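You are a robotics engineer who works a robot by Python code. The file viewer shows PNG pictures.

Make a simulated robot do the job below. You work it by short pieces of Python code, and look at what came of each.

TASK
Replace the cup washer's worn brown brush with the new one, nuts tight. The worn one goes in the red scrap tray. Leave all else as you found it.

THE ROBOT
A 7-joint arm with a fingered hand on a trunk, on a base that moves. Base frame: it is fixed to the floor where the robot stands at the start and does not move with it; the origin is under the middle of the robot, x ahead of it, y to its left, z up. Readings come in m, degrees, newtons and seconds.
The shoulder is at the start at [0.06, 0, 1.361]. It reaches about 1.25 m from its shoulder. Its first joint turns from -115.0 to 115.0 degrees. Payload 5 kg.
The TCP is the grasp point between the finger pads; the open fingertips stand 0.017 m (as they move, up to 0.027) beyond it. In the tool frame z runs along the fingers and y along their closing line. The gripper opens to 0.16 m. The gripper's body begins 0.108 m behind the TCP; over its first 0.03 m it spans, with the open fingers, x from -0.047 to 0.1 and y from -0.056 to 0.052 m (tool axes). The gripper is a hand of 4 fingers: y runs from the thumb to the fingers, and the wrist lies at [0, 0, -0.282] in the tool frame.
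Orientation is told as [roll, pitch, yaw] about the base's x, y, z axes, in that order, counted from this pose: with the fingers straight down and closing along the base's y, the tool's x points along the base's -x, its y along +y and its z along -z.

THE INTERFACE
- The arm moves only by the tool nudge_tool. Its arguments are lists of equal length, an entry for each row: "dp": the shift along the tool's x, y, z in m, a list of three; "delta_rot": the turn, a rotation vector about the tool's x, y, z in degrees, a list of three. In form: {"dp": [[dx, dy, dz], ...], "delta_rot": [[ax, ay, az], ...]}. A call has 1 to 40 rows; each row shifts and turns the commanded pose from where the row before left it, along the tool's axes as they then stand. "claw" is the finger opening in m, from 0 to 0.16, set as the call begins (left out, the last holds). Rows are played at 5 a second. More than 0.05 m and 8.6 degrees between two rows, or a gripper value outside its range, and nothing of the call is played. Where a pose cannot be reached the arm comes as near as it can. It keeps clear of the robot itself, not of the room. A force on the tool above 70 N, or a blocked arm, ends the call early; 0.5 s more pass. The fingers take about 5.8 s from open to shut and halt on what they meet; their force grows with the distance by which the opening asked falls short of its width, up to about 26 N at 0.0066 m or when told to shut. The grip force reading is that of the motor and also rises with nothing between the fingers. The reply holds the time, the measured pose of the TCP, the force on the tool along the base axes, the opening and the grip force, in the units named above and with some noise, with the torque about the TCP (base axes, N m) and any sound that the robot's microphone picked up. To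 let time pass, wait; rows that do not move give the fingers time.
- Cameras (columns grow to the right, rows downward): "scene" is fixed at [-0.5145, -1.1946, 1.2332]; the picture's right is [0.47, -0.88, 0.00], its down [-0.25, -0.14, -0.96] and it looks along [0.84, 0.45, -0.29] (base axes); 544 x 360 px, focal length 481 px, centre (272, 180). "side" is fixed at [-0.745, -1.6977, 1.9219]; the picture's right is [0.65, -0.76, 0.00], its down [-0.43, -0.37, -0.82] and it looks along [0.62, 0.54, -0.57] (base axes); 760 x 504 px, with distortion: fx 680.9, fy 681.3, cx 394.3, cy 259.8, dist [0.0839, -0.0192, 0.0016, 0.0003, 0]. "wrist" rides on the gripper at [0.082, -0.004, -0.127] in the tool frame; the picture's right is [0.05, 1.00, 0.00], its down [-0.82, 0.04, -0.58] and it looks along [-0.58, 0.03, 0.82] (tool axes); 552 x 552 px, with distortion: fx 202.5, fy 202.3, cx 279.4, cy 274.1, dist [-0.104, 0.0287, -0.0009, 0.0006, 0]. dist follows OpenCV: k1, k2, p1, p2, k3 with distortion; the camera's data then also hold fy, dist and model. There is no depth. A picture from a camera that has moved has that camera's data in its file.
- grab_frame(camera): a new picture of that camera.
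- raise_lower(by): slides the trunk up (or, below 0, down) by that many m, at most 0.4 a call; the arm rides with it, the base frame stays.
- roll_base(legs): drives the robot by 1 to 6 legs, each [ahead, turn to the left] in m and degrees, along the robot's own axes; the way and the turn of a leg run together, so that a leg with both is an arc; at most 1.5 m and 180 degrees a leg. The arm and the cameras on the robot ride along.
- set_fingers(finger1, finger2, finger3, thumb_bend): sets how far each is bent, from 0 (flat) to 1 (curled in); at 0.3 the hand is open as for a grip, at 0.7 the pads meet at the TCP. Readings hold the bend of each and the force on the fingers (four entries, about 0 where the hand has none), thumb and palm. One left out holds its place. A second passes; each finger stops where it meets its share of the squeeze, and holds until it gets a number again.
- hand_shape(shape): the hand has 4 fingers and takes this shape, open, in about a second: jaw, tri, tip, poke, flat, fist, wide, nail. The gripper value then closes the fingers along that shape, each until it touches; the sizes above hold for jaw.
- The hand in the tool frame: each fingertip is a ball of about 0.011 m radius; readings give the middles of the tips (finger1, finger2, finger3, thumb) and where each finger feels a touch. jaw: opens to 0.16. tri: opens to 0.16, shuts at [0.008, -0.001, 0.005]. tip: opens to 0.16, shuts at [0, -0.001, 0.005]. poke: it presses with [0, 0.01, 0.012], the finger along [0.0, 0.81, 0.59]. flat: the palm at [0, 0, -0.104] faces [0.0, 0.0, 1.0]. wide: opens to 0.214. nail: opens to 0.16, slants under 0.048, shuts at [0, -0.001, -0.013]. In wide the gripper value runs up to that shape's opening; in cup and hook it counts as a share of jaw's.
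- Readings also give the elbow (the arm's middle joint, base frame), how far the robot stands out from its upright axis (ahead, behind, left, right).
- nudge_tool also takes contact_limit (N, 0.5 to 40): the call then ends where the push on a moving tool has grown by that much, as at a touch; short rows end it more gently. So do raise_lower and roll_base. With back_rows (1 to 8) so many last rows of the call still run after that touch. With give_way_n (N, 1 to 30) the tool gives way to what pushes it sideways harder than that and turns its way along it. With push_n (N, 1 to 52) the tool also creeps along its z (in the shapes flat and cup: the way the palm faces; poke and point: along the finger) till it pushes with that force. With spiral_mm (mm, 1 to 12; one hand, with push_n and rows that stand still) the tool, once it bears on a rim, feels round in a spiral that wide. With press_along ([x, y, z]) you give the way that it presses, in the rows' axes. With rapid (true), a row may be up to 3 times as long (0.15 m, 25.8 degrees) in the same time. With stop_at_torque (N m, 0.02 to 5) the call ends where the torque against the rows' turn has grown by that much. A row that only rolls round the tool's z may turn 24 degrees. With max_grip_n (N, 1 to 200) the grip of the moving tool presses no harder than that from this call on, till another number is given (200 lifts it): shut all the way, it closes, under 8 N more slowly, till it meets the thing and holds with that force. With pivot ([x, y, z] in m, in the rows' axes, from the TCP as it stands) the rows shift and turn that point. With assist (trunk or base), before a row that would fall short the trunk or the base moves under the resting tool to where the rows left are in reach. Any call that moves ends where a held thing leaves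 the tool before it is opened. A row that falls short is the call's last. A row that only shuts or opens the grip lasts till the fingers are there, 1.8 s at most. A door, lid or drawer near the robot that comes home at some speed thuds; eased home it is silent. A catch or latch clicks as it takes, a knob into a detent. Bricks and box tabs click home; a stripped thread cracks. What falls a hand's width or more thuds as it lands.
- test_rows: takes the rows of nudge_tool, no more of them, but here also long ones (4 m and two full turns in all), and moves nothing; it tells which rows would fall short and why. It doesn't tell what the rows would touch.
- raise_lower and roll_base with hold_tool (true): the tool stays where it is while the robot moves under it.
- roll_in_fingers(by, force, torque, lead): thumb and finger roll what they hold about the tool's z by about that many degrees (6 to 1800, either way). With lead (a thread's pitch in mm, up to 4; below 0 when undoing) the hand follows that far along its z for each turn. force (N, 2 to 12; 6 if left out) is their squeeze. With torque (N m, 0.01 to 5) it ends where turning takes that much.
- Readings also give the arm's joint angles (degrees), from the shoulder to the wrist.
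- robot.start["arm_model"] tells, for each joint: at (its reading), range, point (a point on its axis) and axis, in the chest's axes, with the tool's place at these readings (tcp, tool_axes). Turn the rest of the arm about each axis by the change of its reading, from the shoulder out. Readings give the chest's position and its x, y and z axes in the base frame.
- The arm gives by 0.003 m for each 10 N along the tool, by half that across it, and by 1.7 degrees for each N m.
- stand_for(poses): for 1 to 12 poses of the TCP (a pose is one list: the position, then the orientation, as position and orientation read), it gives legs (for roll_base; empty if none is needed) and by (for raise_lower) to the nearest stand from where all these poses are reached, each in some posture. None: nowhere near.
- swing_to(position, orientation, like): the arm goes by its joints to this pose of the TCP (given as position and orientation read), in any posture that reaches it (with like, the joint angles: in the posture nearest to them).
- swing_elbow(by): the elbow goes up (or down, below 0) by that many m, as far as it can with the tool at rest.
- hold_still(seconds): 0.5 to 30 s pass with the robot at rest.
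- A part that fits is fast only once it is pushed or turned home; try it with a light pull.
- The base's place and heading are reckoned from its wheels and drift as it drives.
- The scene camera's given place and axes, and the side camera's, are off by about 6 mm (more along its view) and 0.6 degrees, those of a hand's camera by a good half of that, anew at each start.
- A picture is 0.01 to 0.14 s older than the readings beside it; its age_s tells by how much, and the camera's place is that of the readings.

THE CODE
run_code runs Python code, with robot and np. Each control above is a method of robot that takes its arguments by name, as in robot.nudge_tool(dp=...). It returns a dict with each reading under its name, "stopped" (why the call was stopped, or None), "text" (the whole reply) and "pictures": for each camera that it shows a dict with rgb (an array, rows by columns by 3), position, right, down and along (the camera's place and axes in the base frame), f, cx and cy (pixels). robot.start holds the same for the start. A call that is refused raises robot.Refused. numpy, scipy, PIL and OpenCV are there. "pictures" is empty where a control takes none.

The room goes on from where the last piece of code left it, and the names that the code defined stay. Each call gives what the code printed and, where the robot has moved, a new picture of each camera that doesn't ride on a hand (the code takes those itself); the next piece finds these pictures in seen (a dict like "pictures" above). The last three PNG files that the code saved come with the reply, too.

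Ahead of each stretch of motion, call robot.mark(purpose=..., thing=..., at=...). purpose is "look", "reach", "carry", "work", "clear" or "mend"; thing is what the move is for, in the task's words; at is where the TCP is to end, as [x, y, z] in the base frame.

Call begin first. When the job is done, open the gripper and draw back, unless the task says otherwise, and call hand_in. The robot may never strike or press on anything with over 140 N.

Request:
begin()

```text
The code runs in /workdir/runs/start0.
time: 0.0
position: [-0.039, -0.5443, 0.9877]
orientation: [0.0, 0.0, 0.0]
force: [0.1, 0.5, -0.7]
torque: [0.02, 0.02, 0.01]
width: 0.1598
gripper_force: 0.0
shape: jaw
bend: [0.3, 0.3, 0.3, 0.3]
finger forces: [0.1, 0.0, 0.0, 0.0, 0.1, 0.0]
fingertips: [[0.03, 0.09, 0.0075], [0.0001, 0.0894, 0.0069], [-0.0305, 0.0892, 0.0068], [0.0003, -0.0927, 0.0032]]
joint angles: [83.6, 45.1, -19.8, 119.4, 39.9, 22.1, 134.3]
elbow: [0.087, -0.3788, 1.6852]
trunk travel left (down, up): [-0.716, 0.274]
robot x, y, heading: [-0.0008, 0.0039, -0.0]
stands out: [0.31, 0.31, 0.35, 0.652]
chest position: [0.0003, 0.0, 1.362]
chest axes: [[1.0, 0.0, 0.0], [0.0, 1.0, 0.0002], [0.0, -0.0002, 1.0]]
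at 0 s; pictures: scene, side
```

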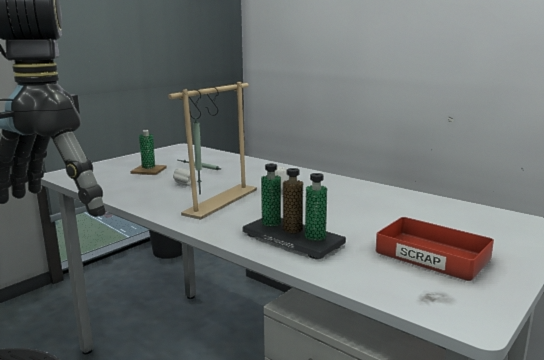

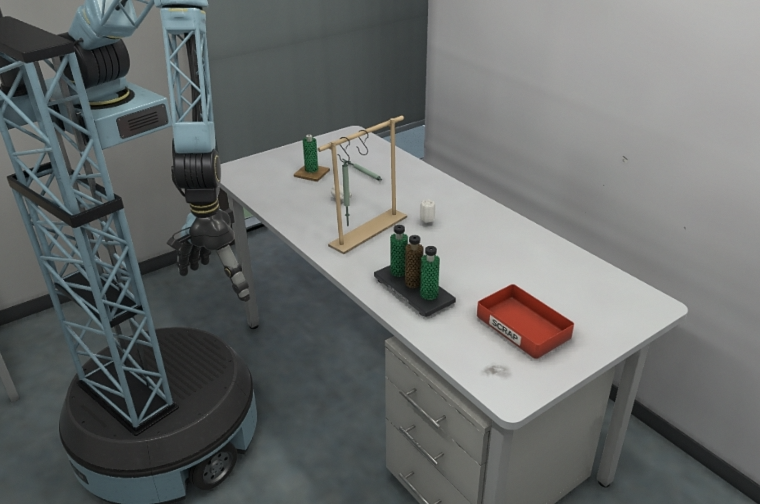

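```python
import cv2, json
from PIL import Image
print({k:(v if k not in('pictures',) else None) for k,v in robot.start.items() if k!='text'})
P=robot.start['pictures']
for k,v in P.items(): print(k,{a:b for a,b in v.items() if a!='rgb'})
def crop(pic,x0,y0,x1,y1,s,name):
    im=pic['rgb'] if isinstance(pic,dict) else pic
    c=cv2.resize(np.ascontiguousarray(im[y0:y1,x0:x1]),None,fx=s,fy=s,interpolation=cv2.INTER_CUBIC)
    Image.fromarray(c).save(name)
crop(P['scene'],230,145,360,275,7,'a.png')
crop(P['side'],360,210,470,325,8,'b.png')
crop(P['scene'],115,110,235,210,7,'c.png')
```

```text
{'stopped': None, 'time': 0.0, 'position': [-0.039, -0.5443, 0.9877], 'orientation': [0.0, 0.0, 0.0], 'force': [0.1, 0.5, -0.7], 'torque': [0.02, 0.02, 0.01], 'width': 0.1598, 'gripper_force': 0.0, 'shape': 'jaw', 'bend': [0.3, 0.3, 0.3, 0.3], 'finger forces': [0.1, 0.0, 0.0, 0.0, 0.1, 0.0], 'fingertips': [[0.03, 0.09, 0.0075], [0.0001, 0.0894, 0.0069], [-0.0305, 0.0892, 0.0068], [0.0003, -0.0927, 0.0032]], 'joint angles': [83.6, 45.1, -19.8, 119.4, 39.9, 22.1, 134.3], 'elbow': [0.087, -0.3788, 1.6852], 'trunk travel left (down, up)': [-0.716, 0.274], 'robot x, y, heading': [-0.0008, 0.0039, -0.0], 'stands out': [0.31, 0.31, 0.35, 0.652], 'chest position': [0.0003, 0.0, 1.362], 'chest axes': [[1.0, 0.0, 0.0], [0.0, 1.0, 0.0002], [0.0, -0.0002, 1.0]], 'pictures': None, 'arm_model': {'at': [83.63, 45.07, -19.84, 119.4, 39.86, 22.06, 134.33], 'range': [[-112.0, 112.0], [-18.0, 155.0], [-147.0, 147.0], [2.0, 147.0], [-164.0, 164.0], [-115.0, 115.0], [-172.0, 172.0]], 'point': [[0.06, 0.0003, -0.0999], [0.06, 0.0003, 0.0001], [0.0718, -0.1051, 0.1059], [0.0878, -0.381, 0.324], [0.0456, -0.4611, 0.1997], [-0.0384, -0.5434, -0.0907], [-0.0384, -0.5434, -0.1607]], 'axis': [[0.0, -0.0002, -1.0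], [0.9938, 0.1109, 0.0], [0.0785, -0.7034, 0.7064], [0.9614, -0.134, -0.2403], [-0.2682, -0.2627, -0.9268], [0.6988, -0.7153, 0.0005], [0.0005, -0.0003, -1.0]], 'slides': [False, False, False, False, False, False, False], 'tcp': [-0.0383, -0.5435, -0.3724], 'tool_axes': [[-1.0, 0.0001, -0.0005], [0.0001, 1.0, -0.0003], [0.0005, -0.0003, -1.0]]}}
scene {'position': array([-0.5145, -1.1946,  1.2332]), 'right': array([ 0.4741, -0.8805,  0.    ]), 'down': array([-0.2546, -0.1371, -0.9573]), 'along': array([ 0.8428,  0.4539, -0.2892]), 'f': 481.4, 'cx': 272.0, 'cy': 180.0, 'age_s': 0.076}
wrist {'position': array([-0.1204, -0.5474,  1.1153]), 'right': array([-5.250e-02,  9.987e-01,  2.000e-04]), 'down': array([0.8149, 0.0428, 0.5781]), 'along': array([ 0.5773,  0.0305, -0.816 ]), 'f': 202.5, 'cx': 279.4, 'cy': 274.1, 'fy': 202.3, 'dist': array([-0.104 ,  0.0287, -0.0009,  0.0006,  0.    ]), 'model': 'radial', 'age_s': 0.085}
side {'position': array([-0.745 , -1.6977,  1.9219]), 'right': array([ 0.6542, -0.7563,  0.    ]), 'down': array([-0.4283, -0.3705, -0.8242]), 'along': array([ 0.6233,  0.5392, -0.5663]), 'f': 680.9, 'cx': 394.3, 'cy': 259.8, 'fy': 681.3, 'dist': array([ 0.0839, -0.0192,  0.0016,  0.0003,  0.    ]), 'model': 'radial', 'age_s': 0.09}
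at 0 s; pictures: a.png, b.png, c.png
```

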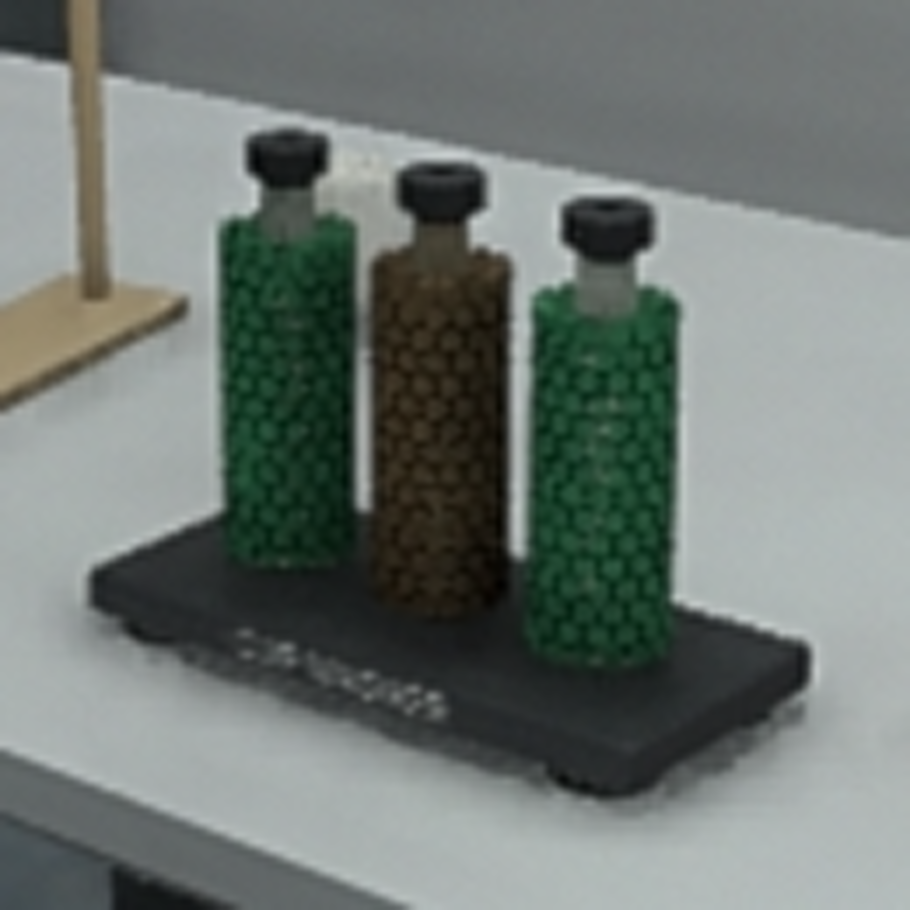

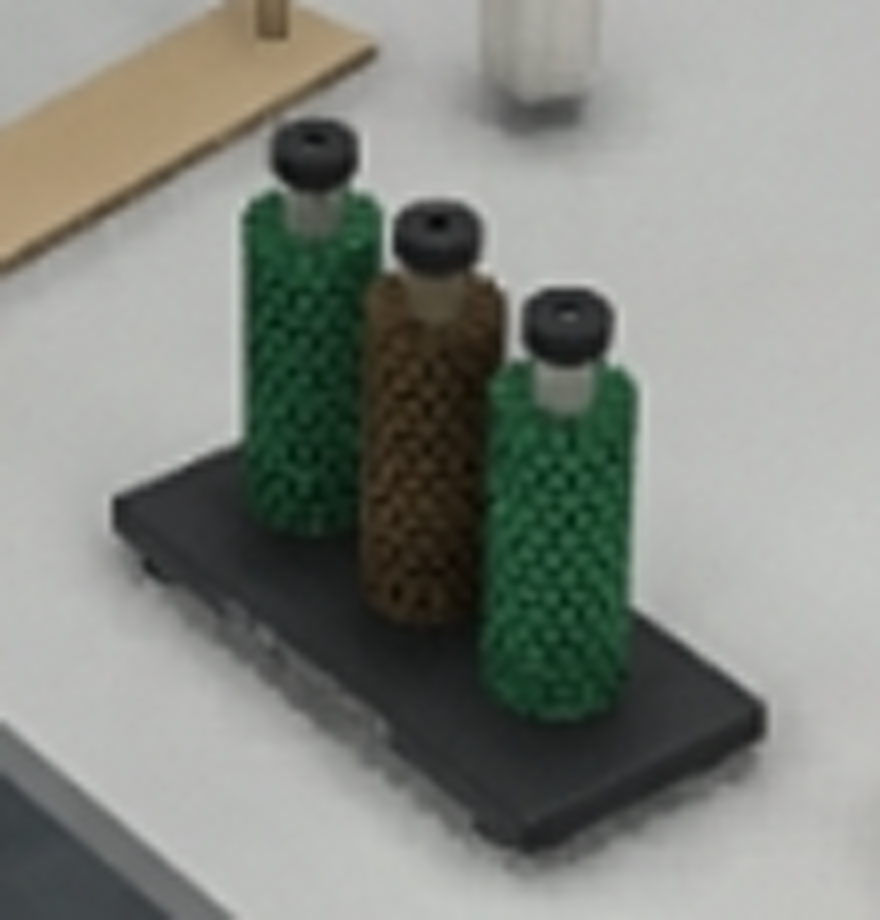

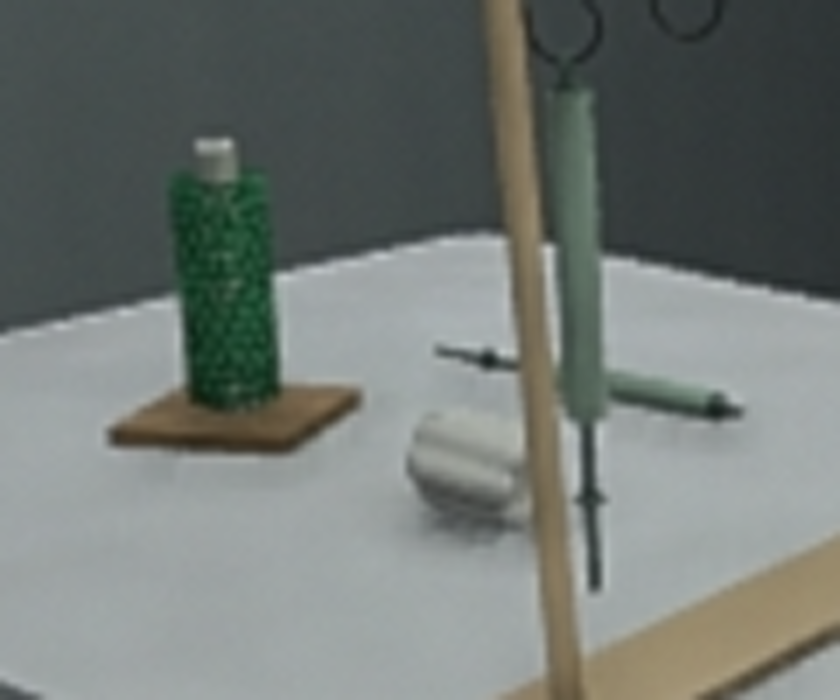

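```python
def grab(cam,n=1):
    ims=[]
    for i in range(n):
        r=robot.grab_frame(camera=cam); p=r['pictures'][cam]; ims.append(p['rgb'].astype(float))
    p=dict(p); p['rgb']=np.clip(np.mean(ims,0),0,255).astype(np.uint8); return p
def Kd(p):
    K=np.array([[p['f'],0,p['cx']],[0,p.get('fy',p['f']),p['cy']],[0,0,1.]]); d=np.array(p.get('dist',np.zeros(5)),float); return K,d
def Rc(p): return np.array([p['right'],p['down'],p['along']],float)
def ray(p,u,v):
    K,d=Kd(p); n=cv2.undistortPointsIter(np.array([[[u,v]]],float),K,d,None,None,(3,100,1e-9))[0,0]
    r=Rc(p).T@np.array([n[0],n[1],1.]); return np.array(p['position'],float), r/np.linalg.norm(r)
def proj(p,X):
    K,d=Kd(p); X=np.atleast_2d(np.array(X,float)); c=(X-p['position'])@Rc(p).T
    return cv2.projectPoints(c,np.zeros(3),np.zeros(3),K,d)[0].reshape(-1,2)
def tri(obs):
    A=np.zeros((3,3));b=np.zeros(3);rs=[]
    for p,u,v in obs:
        o,r=ray(p,u,v);M=np.eye(3)-np.outer(r,r);A+=M;b+=M@o;rs.append((o,M))
    X=np.linalg.solve(A,b); return X,[round(float(np.linalg.norm(M@(X-o))),4) for o,M in rs]
def onz(p,u,v,z):
    o,r=ray(p,u,v); return o+r*(z-o[2])/r[2]
np.set_printoptions(precision=4,suppress=True)
S0=grab('scene',6);D0=grab('side',6);W0=grab('wrist',2)
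def cs(x,y,x0,y0,s): return (x0+(x+.5)/s-.5,y0+(y+.5)/s-.5)
for n,a,b in [('nutL',(288,137),(315,138)),('nutM',(442,171),(437,221)),('nutR',(609,207),(568,311)),
  ('baseFL',(90,573),(112,500)),('baseFR',(625,757),(530,825)),('baseBR',(810,645),(765,705))]:
    print(n,tri([(S0,*cs(*a,230,145,7)),(D0,*cs(*b,360,210,8))]))
crop(D0,280,105,420,260,6,'a.png')
crop(D0,460,270,590,375,7,'b.png')
crop(W0,0,0,552,552,2,'c.png')
print(robot.grab_frame(camera='side')['time'] if 'time' in robot.grab_frame(camera='side') else None)
```

```text
nutL (array([ 0.4729, -0.6601,  0.9335]), [0.0008, 0.0008])
nutM (array([ 0.4601, -0.7253,  0.933 ]), [0.0008, 0.0008])
nutR (array([ 0.4465, -0.7918,  0.9328]), [0.0013, 0.0013])
baseFL (array([ 0.428 , -0.6036,  0.7775]), [0.0, 0.0])
baseFR (array([ 0.3883, -0.8274,  0.7717]), [0.0019, 0.0019])
baseBR (array([ 0.4856, -0.8527,  0.778 ]), [0.0016, 0.0016])
None
at 0 s; pictures: a.png, b.png, c.png
```

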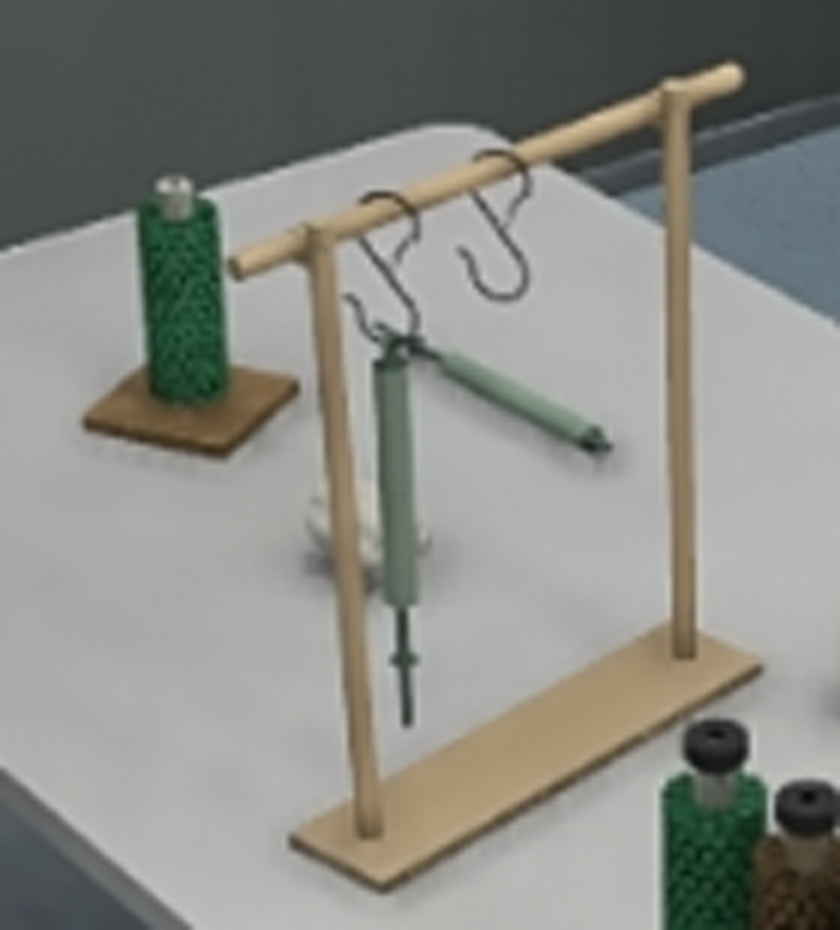

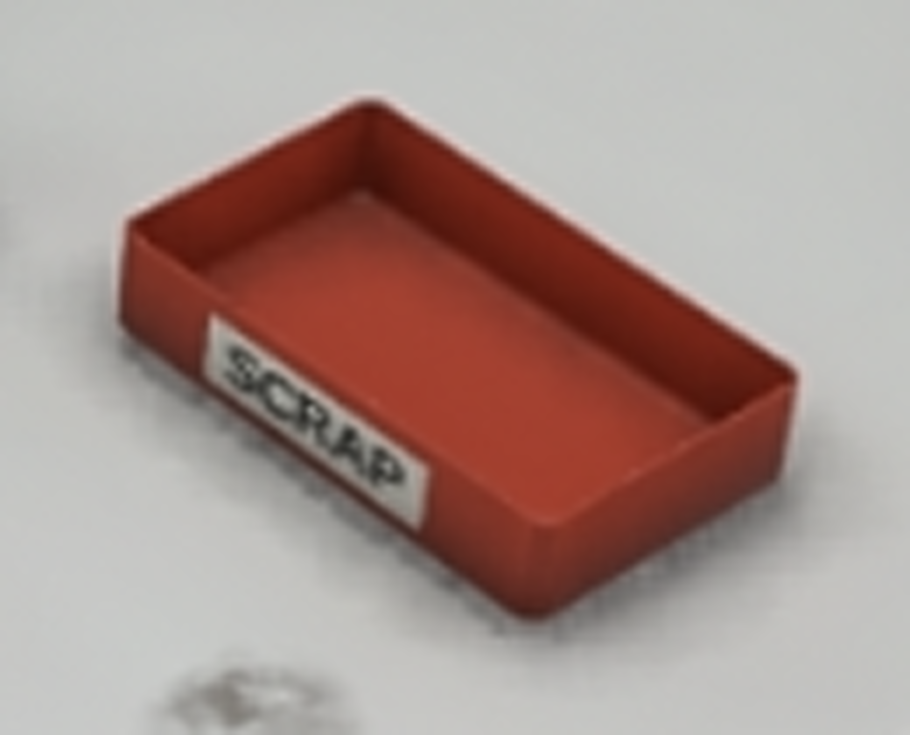

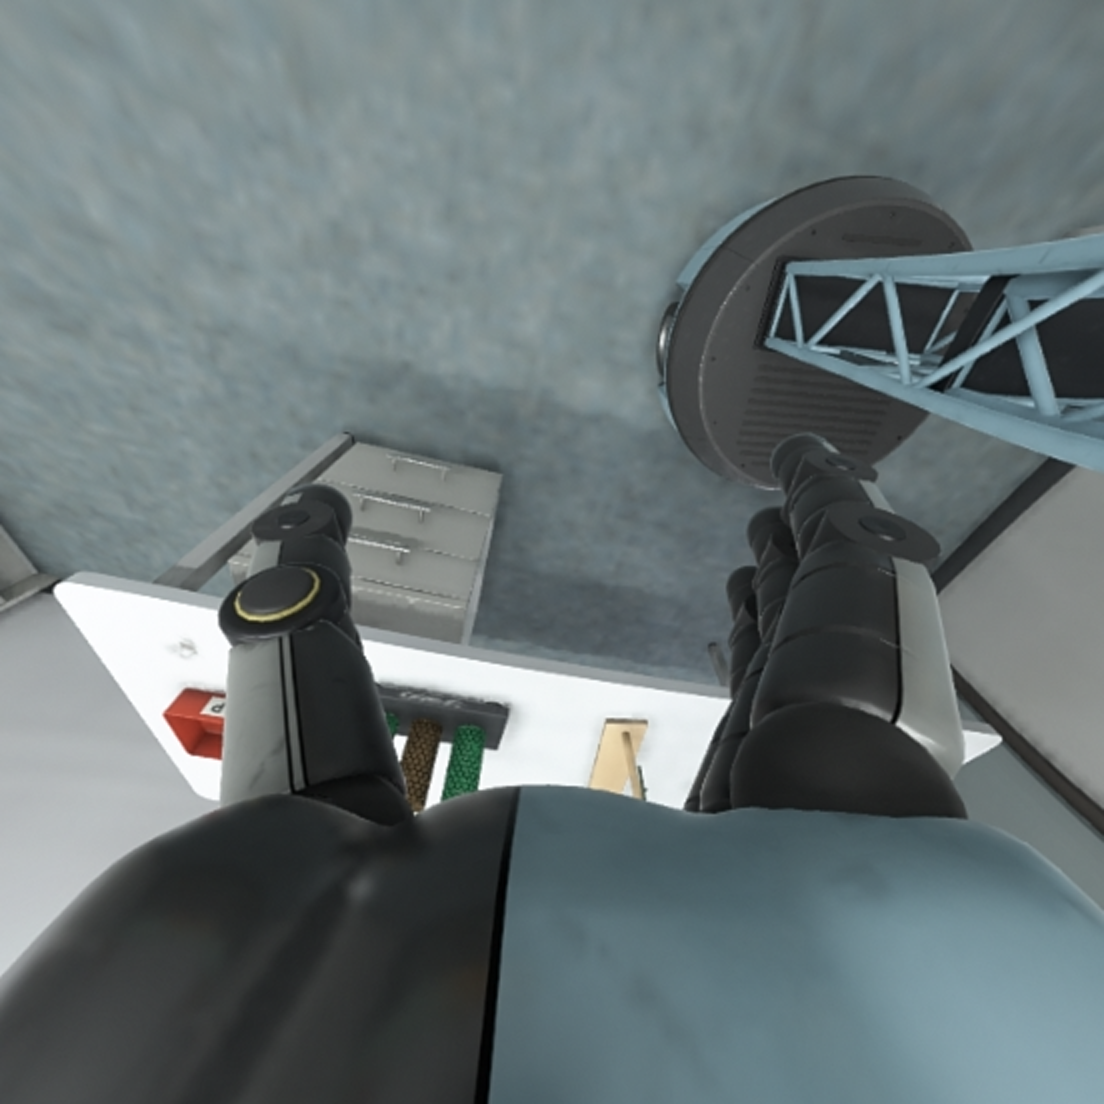

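```python
crop(S0,160,70,270,230,6,'a.png')
crop(S0,365,205,505,290,7,'b.png')
a=cv2.resize(S0['rgb'][155:195,255:335],None,fx=13,fy=13,interpolation=cv2.INTER_CUBIC)
b=cv2.resize(D0['rgb'][218:268,375:455],None,fx=13,fy=13,interpolation=cv2.INTER_CUBIC)
Image.fromarray((255*(np.vstack([a,b])/255.)**0.6).astype(np.uint8)).save('c.png')
print('new top',tri([(S0,*cs(215,144,115,110,7)),(D0,*cs(174,186,280,105,6))]))
for n,a,b in [('FL',(110,430),(84,418)),('FR',(289,437),(225,447)),('BR',(361,392),(299,378))]:
    print(n,tri([(S0,*cs(*a,115,110,7)),(D0,*cs(*b,280,105,6))]))
```

```text
new top (array([0.7634, 0.0091, 0.9072]), [0.0017, 0.0017])
FL (array([0.7036, 0.0394, 0.7666]), [0.002, 0.002])
FR (array([ 0.7302, -0.0562,  0.7692]), [0.002, 0.002])
BR (array([ 0.8303, -0.0176,  0.7641]), [0.0021, 0.0021])
at 0 s; pictures: a.png, b.png, c.png
```

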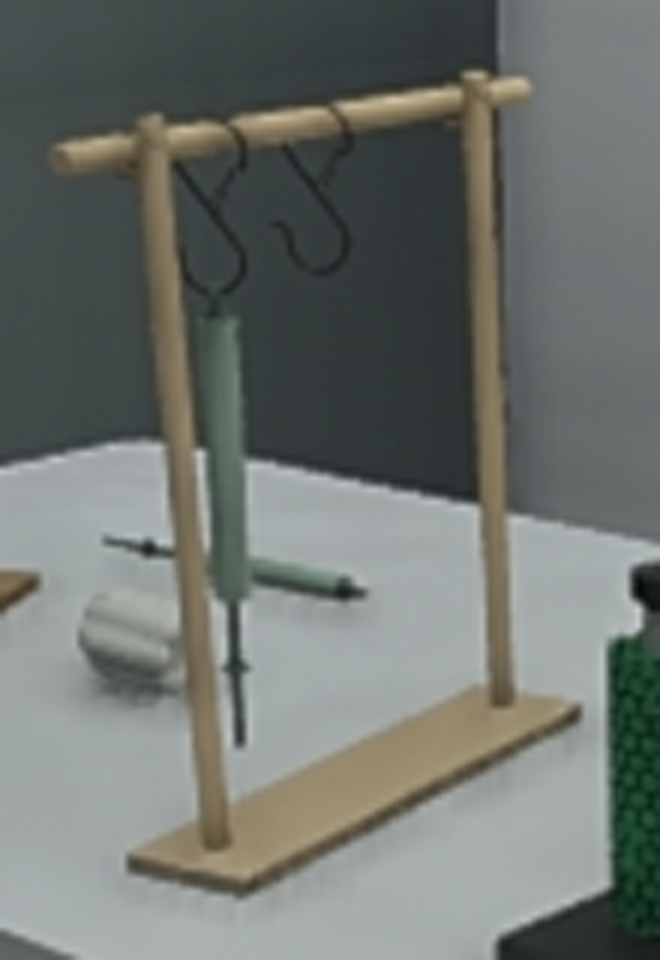

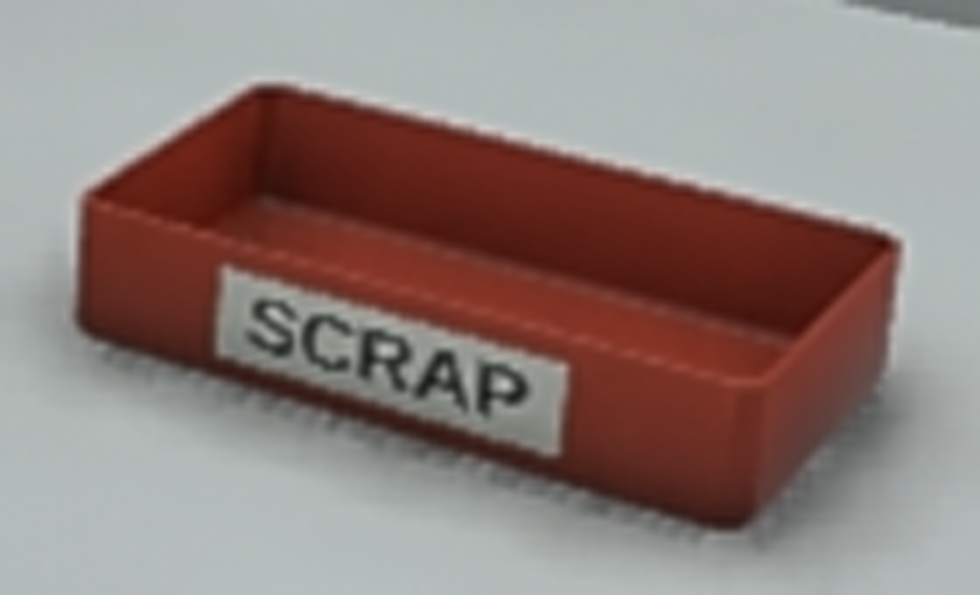

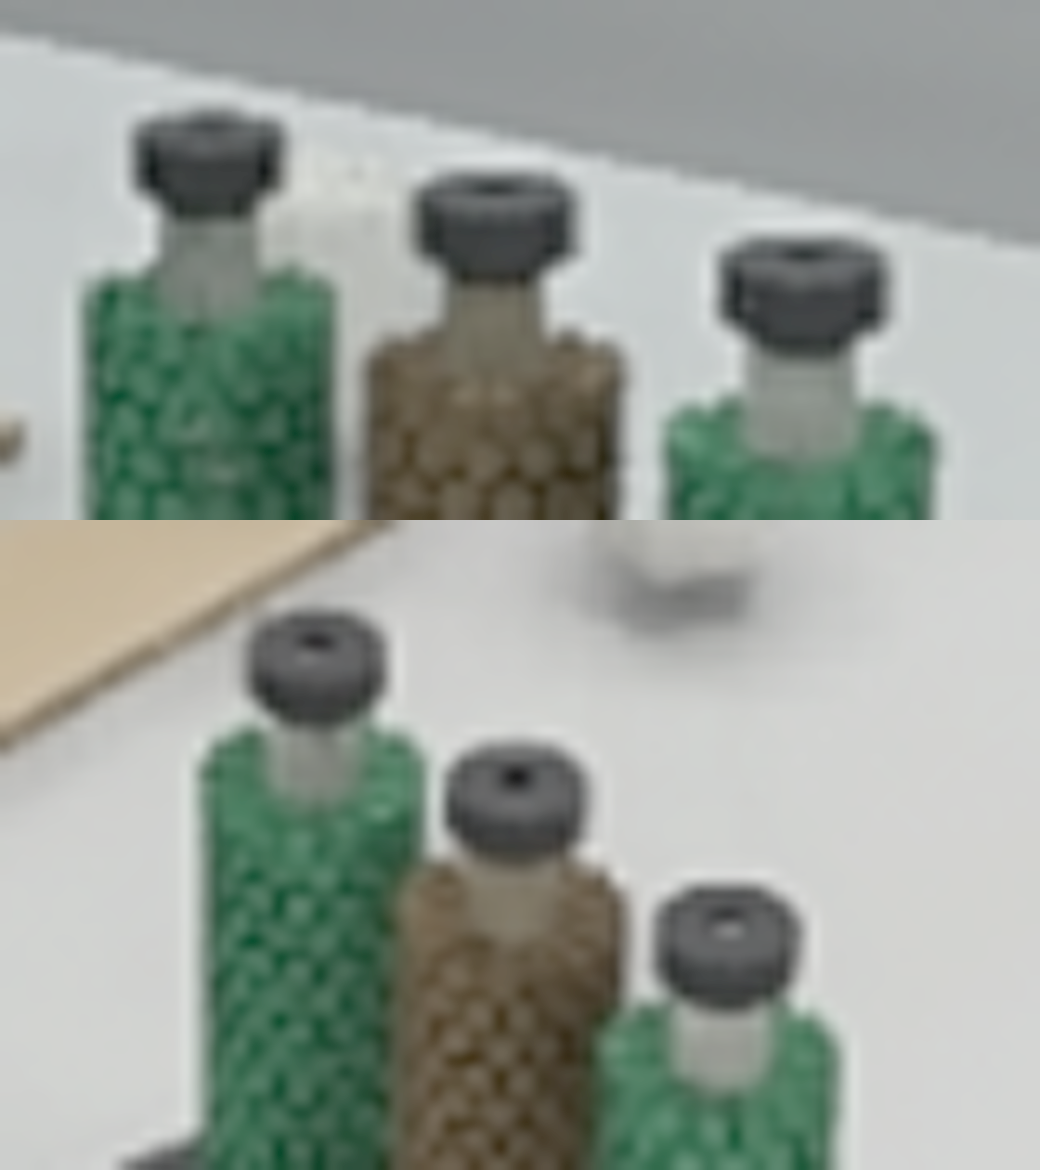

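```python
for n,a,b in [('barnear',(62,157),(236,266)),('barfar',(528,88),(737,74)),('footFL',(128,858),(290,837)),('footFR',(243,880),(381,882)),('footBR',(580,703),(763,661))]:
    print(n,tri([(S0,*cs(*a,160,70,6)),(D0,*cs(*b,280,105,6))]))
for n,a,b in [('trFL',(86,197),(130,224)),('trBL',(268,85),(370,99)),('trBR',(899,240),(796,375)),('trFR',(750,385),(543,524)),('trFRbot',(735,527),(535,620))]:
    print(n,tri([(S0,*cs(*a,365,205,7)),(D0,*cs(*b,460,270,7))]))
X=np.array([0.4601,-0.7253,0.933]);d=(X-S0['position'])@S0['along'];print('mm/px',d/481.4*1000, 'nut',160/13*d/481.4,'core',100/13*d/481.4,'brush',255/13*d/481.4)
for z in np.arange(0.935,0.76,-0.005):
    u=proj(S0,[X[0],X[1],z])[0]; print(round(z,3),((u-[255,155])+.5)*13,((u-[230,145])+.5)*7)
for px in [(222,165),(355,126),(688,310),(508,425)]: print(onz(D0,*px,0.755))
print(onz(D0,428,222,0.755))
for yaw in (0,90,-90,180):
  print(yaw,robot.stand_for(poses=[[0.46,-0.725,0.92,0,0,yaw],[0.46,-0.725,1.1,0,0,yaw],[0.763,0.009,0.9,0,0,yaw],[0.763,0.009,1.1,0,0,yaw],[0.52,-1.03,0.9,0,0,yaw]])['text'])
```

```text
barnear (array([ 0.4595, -0.3721,  1.0826]), [0.0002, 0.0002])
barfar (array([ 0.7845, -0.4084,  1.0858]), [0.0005, 0.0005])
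footFL (array([ 0.4583, -0.3856,  0.7654]), [0.0008, 0.0008])
footFR (array([ 0.4577, -0.4514,  0.7667]), [0.0004, 0.0004])
footBR (array([ 0.7519, -0.4563,  0.7676]), [0.0009, 0.0009])
trFL (array([ 0.4855, -0.9269,  0.8029]), [0.0018, 0.0018])
trBL (array([ 0.61  , -0.9543,  0.8049]), [0.001, 0.001])
trBR (array([ 0.5692, -1.161 ,  0.8045]), [0.0015, 0.0015])
trFR (array([ 0.4411, -1.1331,  0.8029]), [0.0023, 0.0023])
trFRbot (array([ 0.4444, -1.1339,  0.7563]), [0.0024, 0.0024])
mm/px 2.329094287494807 nut 0.02866577584608993 core 0.017916109903806206 brush 0.04568608025470582
0.935 [500.2401 180.6789] [444.3601 167.2887]
0.93 [499.8886 207.5688] [444.1708 181.7678]
0.925 [499.5381 234.3895] [443.982  196.2097]
0.92 [499.1884 261.1412] [443.7938 210.6145]
0.915 [498.8396 287.8242] [443.606  224.9823]
0.91 [498.4918 314.4388] [443.4186 239.3132]
0.905 [498.1448 340.9853] [443.2318 253.6075]
0.9 [497.7987 367.4639] [443.0455 267.8652]
0.895 [497.4535 393.8748] [442.8596 282.0864]
0.89 [497.1092 420.2184] [442.6742 296.2714]
0.885 [496.7657 446.4948] [442.4892 310.4203]
0.88 [496.4231 472.7044] [442.3048 324.5331]
0.875 [496.0814 498.8474] [442.1208 338.6101]
0.87 [495.7406 524.924 ] [441.9372 352.6514]
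0.865 [495.4006 550.9345] [441.7542 366.657 ]
0.86 [495.0615 576.8792] [441.5716 380.6272]
0.855 [494.7232 602.7582] [441.3894 394.5621]
0.85 [494.3858 628.572 ] [441.2078 408.4618]
0.845 [494.0493 654.3206] [441.0265 422.3265]
0.84 [493.7136 680.0043] [440.8458 436.1562]
0.835 [493.3787 705.6235] [440.6655 449.9511]
0.83 [493.0447 731.1782] [440.4856 463.7114]
0.825 [492.7115 756.6689] [440.3062 477.4371]
0.82 [492.3792 782.0956] [440.1272 491.1284]
0.815 [492.0476 807.4588] [439.9487 504.7855]
0.81 [491.717  832.7585] [439.7707 518.4084]
0.805 [491.3871 857.995 ] [439.5931 531.9973]
0.8 [491.0581 883.1686] [439.4159 545.5523]
0.795 [490.7298 908.2795] [439.2391 559.0736]
0.79 [490.4024 933.3279] [439.0629 572.5612]
0.785 [490.0759 958.3141] [438.887  586.0153]
0.78 [489.7501 983.2383] [438.7116 599.436 ]
0.775 [ 489.4251 1008.1008] [438.5366 612.8235]
0.77 [ 489.1009 1032.9017] [438.362  626.1778]
0.765 [ 488.7776 1057.6413] [438.1879 639.4991]
0.76 [ 488.455  1082.3197] [438.0142 652.7876]
[0.5918 0.3168 0.755 ]
[1.1849 0.1912 0.755 ]
[ 0.8775 -1.3412  0.755 ]
[ 0.2146 -1.2019  0.755 ]
[ 0.778  -0.5269  0.755 ]
0 legs: [[0.0, -68.2], [0.4039, 0.0], [0.0, 68.2]]
by: 0.0
90 legs: [[0.0, -68.2], [0.4039, 0.0], [0.0, 68.2]]
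by: 0.0
-90 legs: [[0.0, -68.2], [0.4039, 0.0], [0.0, 68.2]]
by: 0.0
180 legs: [[0.0, -68.2], [0.4039, 0.0], [0.0, 68.2]]
by: 0.0
at 0 s; pictures: scene, side
```

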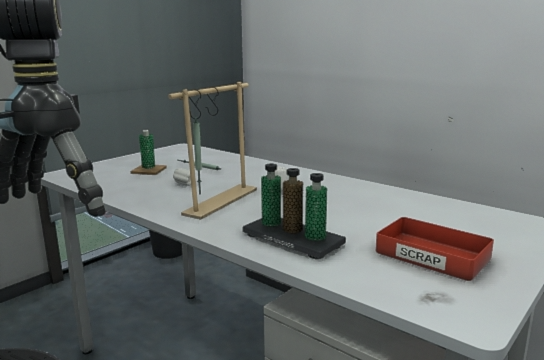

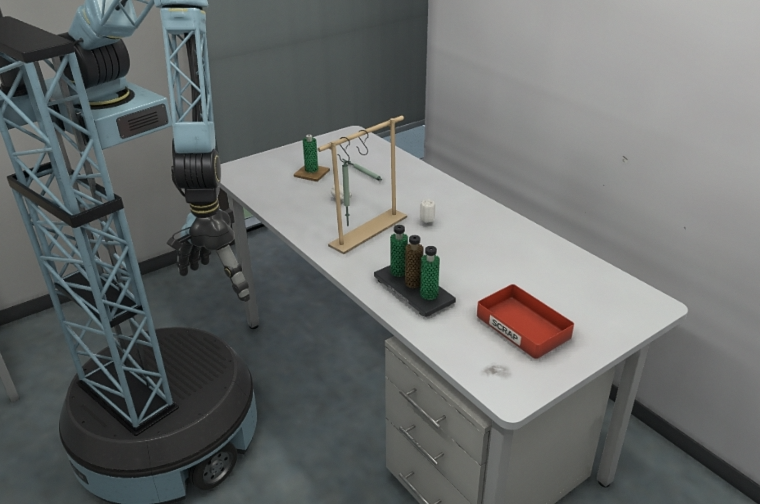

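```python
from scipy.spatial.transform import Rotation as Ro, Slerp
from scipy.interpolate import CubicSpline
R0=np.diag([-1.,1,-1])
def Rof(o): return Ro.from_euler('xyz',o,degrees=True).as_matrix()@R0
def oof(R): return Ro.from_matrix(R@R0.T).as_euler('xyz',degrees=True)
def rows_from(poses):
    dp=[];dr=[]
    for (p0,Ra),(p1,Rb) in zip(poses[:-1],poses[1:]):
        dp.append((Ra.T@(np.array(p1)-np.array(p0))).tolist()); dr.append(Ro.from_matrix(Ra.T@Rb).as_rotvec(degrees=True).tolist())
    return dict(dp=dp,delta_rot=dr)
def tilt(yaw,t): return Rof([0,0,yaw])@Ro.from_euler('y',t,degrees=True).as_matrix()
last=robot.start
p0=np.array(last['position']);Rs=Rof(last['orientation'])
Y=78.6;RY=Rof([0,0,Y])
print(tilt(90,50))
seq=[(p0,Rs),([0.46,-0.725,1.02],RY),([0.46,-0.725,0.93],RY),([0.56,-0.56,0.97],RY),([0.56,-0.56,0.773],RY),([0.46,-0.725,1.09],RY),([0.53,-0.9,1.05],tilt(88,30)),([0.535,-1.0,0.87],tilt(88,50)),([0.535,-0.985,0.81],tilt(88,50))]
print(robot.test_rows(**rows_from(seq))['text'])
seq=[(p0,Rs),([0.46,-0.725,1.1],RY),([0.55,-0.4,1.28],RY),([0.763,0.009,1.1],RY),([0.763,0.009,0.9],RY)]
print(robot.test_rows(**rows_from(seq)))
print(robot.stand_for(poses=[[0.46,-0.725,0.92,0,0,Y],[0.535,-1.0,0.87,*oof(tilt(88,50))],[0.535,-.985,0.81,*oof(tilt(88,50))],[0.763,0.009,0.9,0,0,Y],[0.55,-0.4,1.28,0,0,Y]])['text'])
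```

```text
[[-0.     -1.     -0.    ]
 [-0.6428  0.     -0.766 ]
 [ 0.766   0.     -0.6428]]
would fall short: row 7, 8 (row 7: the arm is stretched; short by 0.009 m and 1.0 degrees; the last pose is in reach with the trunk moved by -0.05 m; with assist the robot looks for a place from which the rows are in reach)
fingertips at the last pose, as now bent (base frame): [[0.445, -1.006, 0.829], [0.446, -0.987, 0.806], [0.446, -0.967, 0.783], [0.628, -0.991, 0.808]]
{'stopped': None, 'text': 'every row is in reach\nfingertips at the last pose, as now bent (base frame): [[0.67, -0.002, 0.894], [0.676, 0.027, 0.894], [0.682, 0.057, 0.894], [0.854, -0.009, 0.897]]', 'every row is in reach': '', 'fingertips at the last pose, as now bent (base frame)': [[0.67, -0.002, 0.894], [0.676, 0.027, 0.894], [0.682, 0.057, 0.894], [0.854, -0.009, 0.897]], 'pictures': {}}
legs: [[0.0, -71.6], [0.2372, 0.0], [0.0, 71.6]]
by: 0.0
at 0 s; pictures: scene, side
```

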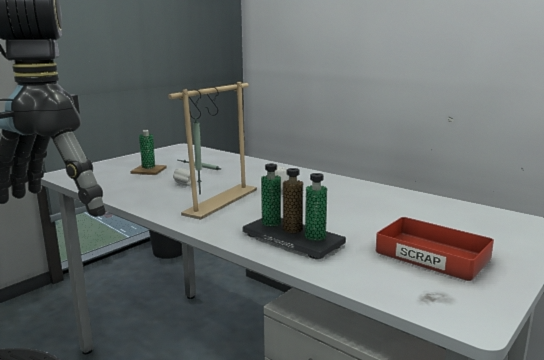

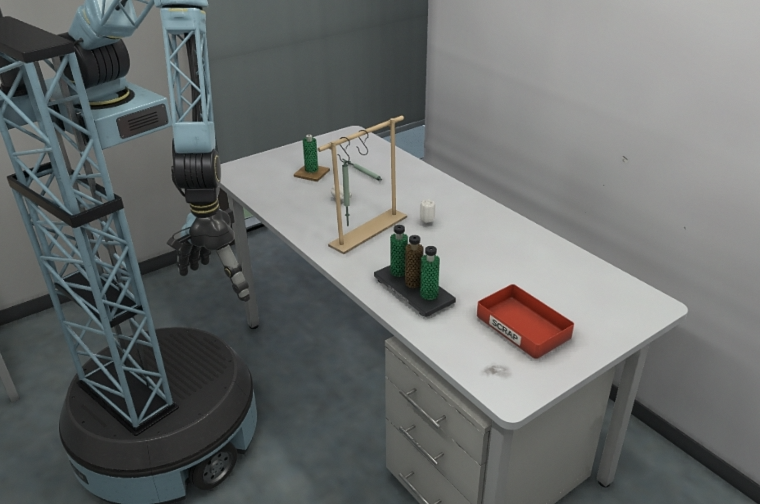

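```python
def st(r,full=False):
    global last
    last=r
    if full: print(r['text'])
    else: print({k:r.get(k) for k in ('time','position','orientation','force','torque','width','gripper_force','stopped')}, {k:v for k,v in r.items() if k not in robot.start})
    return r
def cur(): return np.array(last['position'],float),Rof(last['orientation'])
def path(way,v=0.04,w=7.0,start=None,nmin=3):
    way=[start or cur()]+[(np.array(p,float),R) for p,R in way]
    ps=np.array([p for p,_ in way]); Rs=Ro.from_matrix(np.array([R for _,R in way]))
    seg=[max(np.linalg.norm(ps[i+1]-ps[i])/v,np.degrees((Rs[i].inv()*Rs[i+1]).magnitude())/w,1e-3) for i in range(len(way)-1)]
    s=np.r_[0,np.cumsum(seg)]
    from scipy.interpolate import PchipInterpolator
    sp=PchipInterpolator(s,ps); rv=PchipInterpolator(s,(Rs[0].inv()*Rs).as_rotvec())
    n=max(nmin,int(np.ceil(s[-1]))+3)
    sp_=np.minimum(np.minimum(np.arange(1,n+1),np.arange(n,0,-1))/4.,1); t=np.r_[0,np.cumsum(sp_)]/sp_.sum()*s[-1]
    return [(sp(x),(Rs[0]*Ro.from_rotvec(rv(x))).as_matrix()) for x in t]
def go(way,v=0.04,w=7.0,start=None,nmin=3,full=False,**kw):
    rows=rows_from(path(way,v,w,start,nmin))
    return st(robot.nudge_tool(**rows,**kw),full)
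robot.mark(purpose='reach',thing="the worn brown brush's nut",at=[0.46,-0.725,0.934])
st(robot.hand_shape(shape='tip'))
go([([0.46,-0.725,1.08],RY)],claw=0.06,full=True)
W1=grab('wrist',3);S1=grab('scene',4);D1=grab('side',4);r1=last
crop(W1,0,0,552,552,2,'a.png')
```

```text
{'time': 0.9, 'position': [-0.039, -0.5443, 0.9877], 'orientation': [0.0, 0.0, 0.0], 'force': [0.2, 0.4, 1.3], 'torque': [0.01, 0.01, -0.02], 'width': 0.1598, 'gripper_force': 0.0, 'stopped': None} {}
time: 4.8
position: [0.4601, -0.726, 1.0791]
orientation: [0.2, 0.0, 78.6]
force: [-0.9, 0.0, -0.1]
torque: [0.0, -0.02, 0.03]
width: 0.0598
gripper_force: 0.1
shape: tip
bend: [0.01, 0.55, 0.01, 0.55]
finger forces: [0.1, 0.0, 0.1, 0.1, 0.0, 0.1]
fingertips: [[0.0301, 0.1248, -0.0154], [-0.0005, 0.0404, 0.0054], [-0.0303, 0.1243, -0.0151], [0.0003, -0.043, 0.0029]]
joint angles: [53.6, 56.3, -13.2, 71.8, 13.5, 53.5, 122.2]
elbow: [0.3102, -0.3582, 1.6031]
joints allow a turn about the tool's z of: [70.0, -330.0]
trunk travel left (down, up): [-0.716, 0.274]
robot x, y, heading: [-0.0008, 0.0039, -0.0]
stands out: [0.551, 0.31, 0.35, 0.833]
chest position: [0.0004, 0.0, 1.3623]
chest axes: [[1.0, 0.0, 0.0], [0.0, 1.0, 0.0002], [0.0, -0.0002, 1.0]]
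at 5 s; pictures: scene, side, a.png
```

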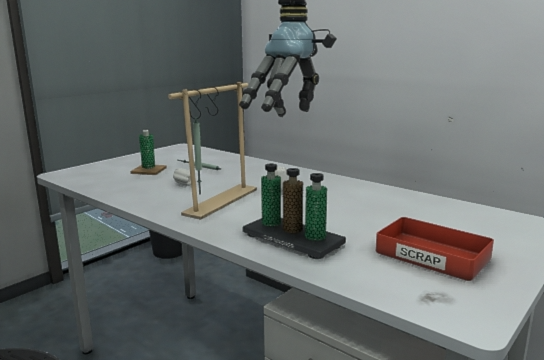

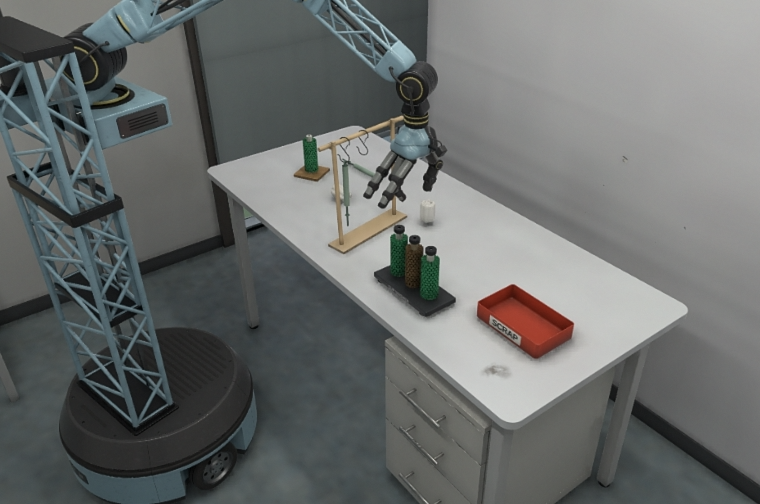

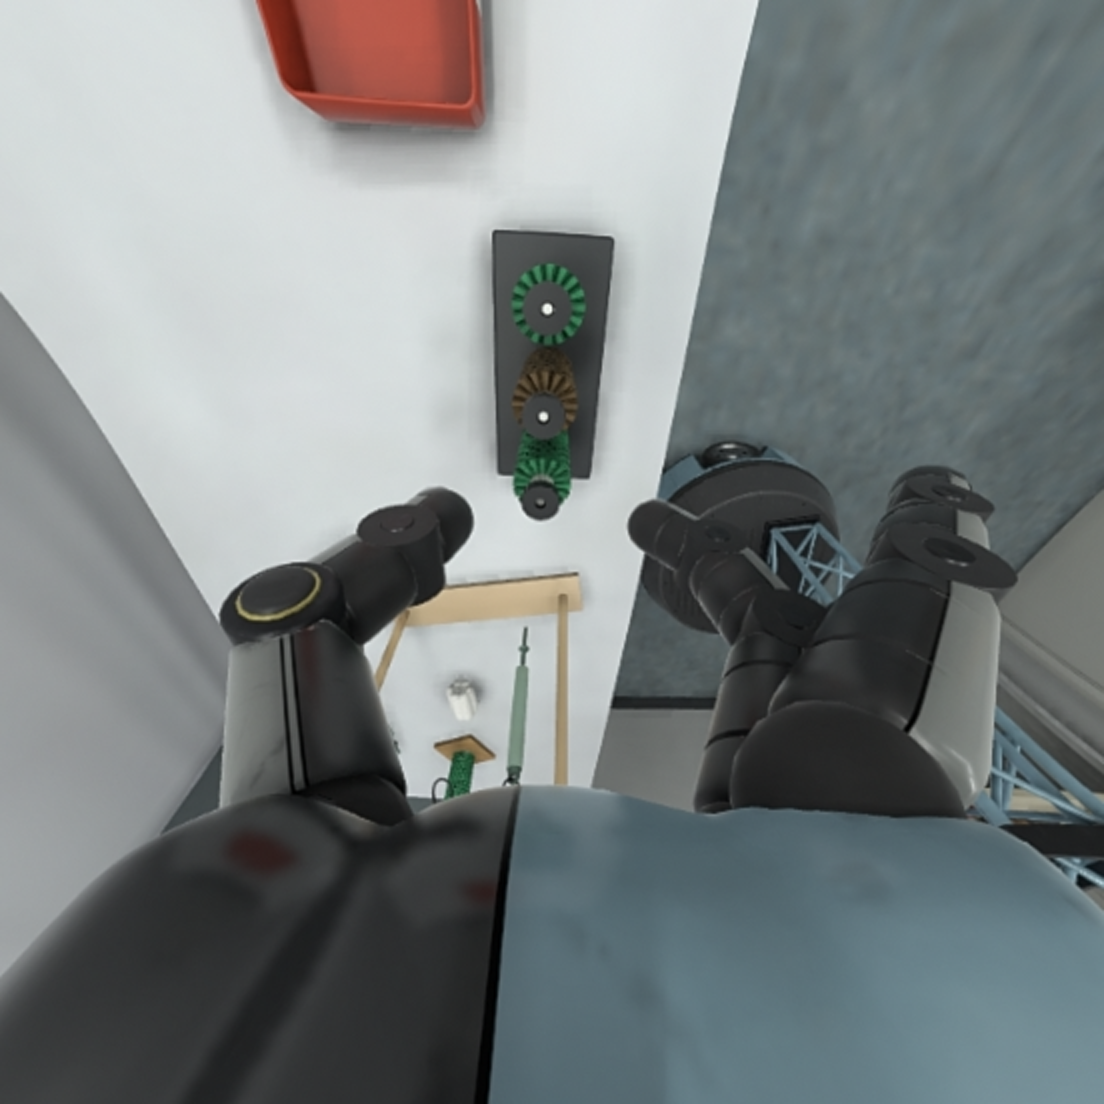

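```python
def tips(r):
    return np.array(r['position'])+np.array(r['fingertips'])@Rof(r['orientation']).T
def view(pic,x0,y0,x1,y1,s,pts=(),curves=(),g=0.7):
    c=cv2.resize(np.ascontiguousarray(pic['rgb'][y0:y1,x0:x1]),None,fx=s,fy=s,interpolation=cv2.INTER_CUBIC)
    c=np.ascontiguousarray((255*(c/255.)**g).astype(np.uint8))
    f=lambda X:((proj(pic,X)-[x0,y0]+.5)*s-.5)
    for X in pts:
        u=f(X)[0]; cv2.drawMarker(c,(int(round(u[0])),int(round(u[1]))),(255,0,0),cv2.MARKER_CROSS,8,1)
    for C in curves:
        for u in f(C): cv2.circle(c,(int(round(u[0])),int(round(u[1]))),1,(255,255,0),-1)
    return c
def ball(pic,X,r=0.011,n=36):
    d=X-pic['position'];d/=np.linalg.norm(d);a=np.cross(d,[0,0.1,1]);a/=np.linalg.norm(a);b=np.cross(d,a);t=np.linspace(0,2*np.pi,n,endpoint=False)
    return X+r*(np.outer(np.cos(t),a)+np.outer(np.sin(t),b))
def ring(X,r,n=36):
    t=np.linspace(0,2*np.pi,n,endpoint=False);return np.array(X)+r*np.c_[np.cos(t),np.sin(t),0*t]
def save(c,n): Image.fromarray(c).save(n)
T=tips(r1)
save(view(W1,190,120,350,290,6,T,[ball(W1,t) for t in T]),'a.png')
save(view(S1,230,60,330,130,9,T,[ball(S1,t,n=16) for t in T]),'b.png')
save(view(D1,355,150,455,220,9,T,[ball(D1,t,n=16) for t in T]),'c.png')
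for u in [(547,309),(543,416),(540,502)]: print(onz(W1,*cs(*u,0,0,2),0.933))
```

```text
[ 0.4576 -0.7893  0.933 ]
[ 0.4708 -0.7252  0.933 ]
[ 0.4842 -0.66    0.933 ]
at 5 s; pictures: a.png, b.png, c.png
```

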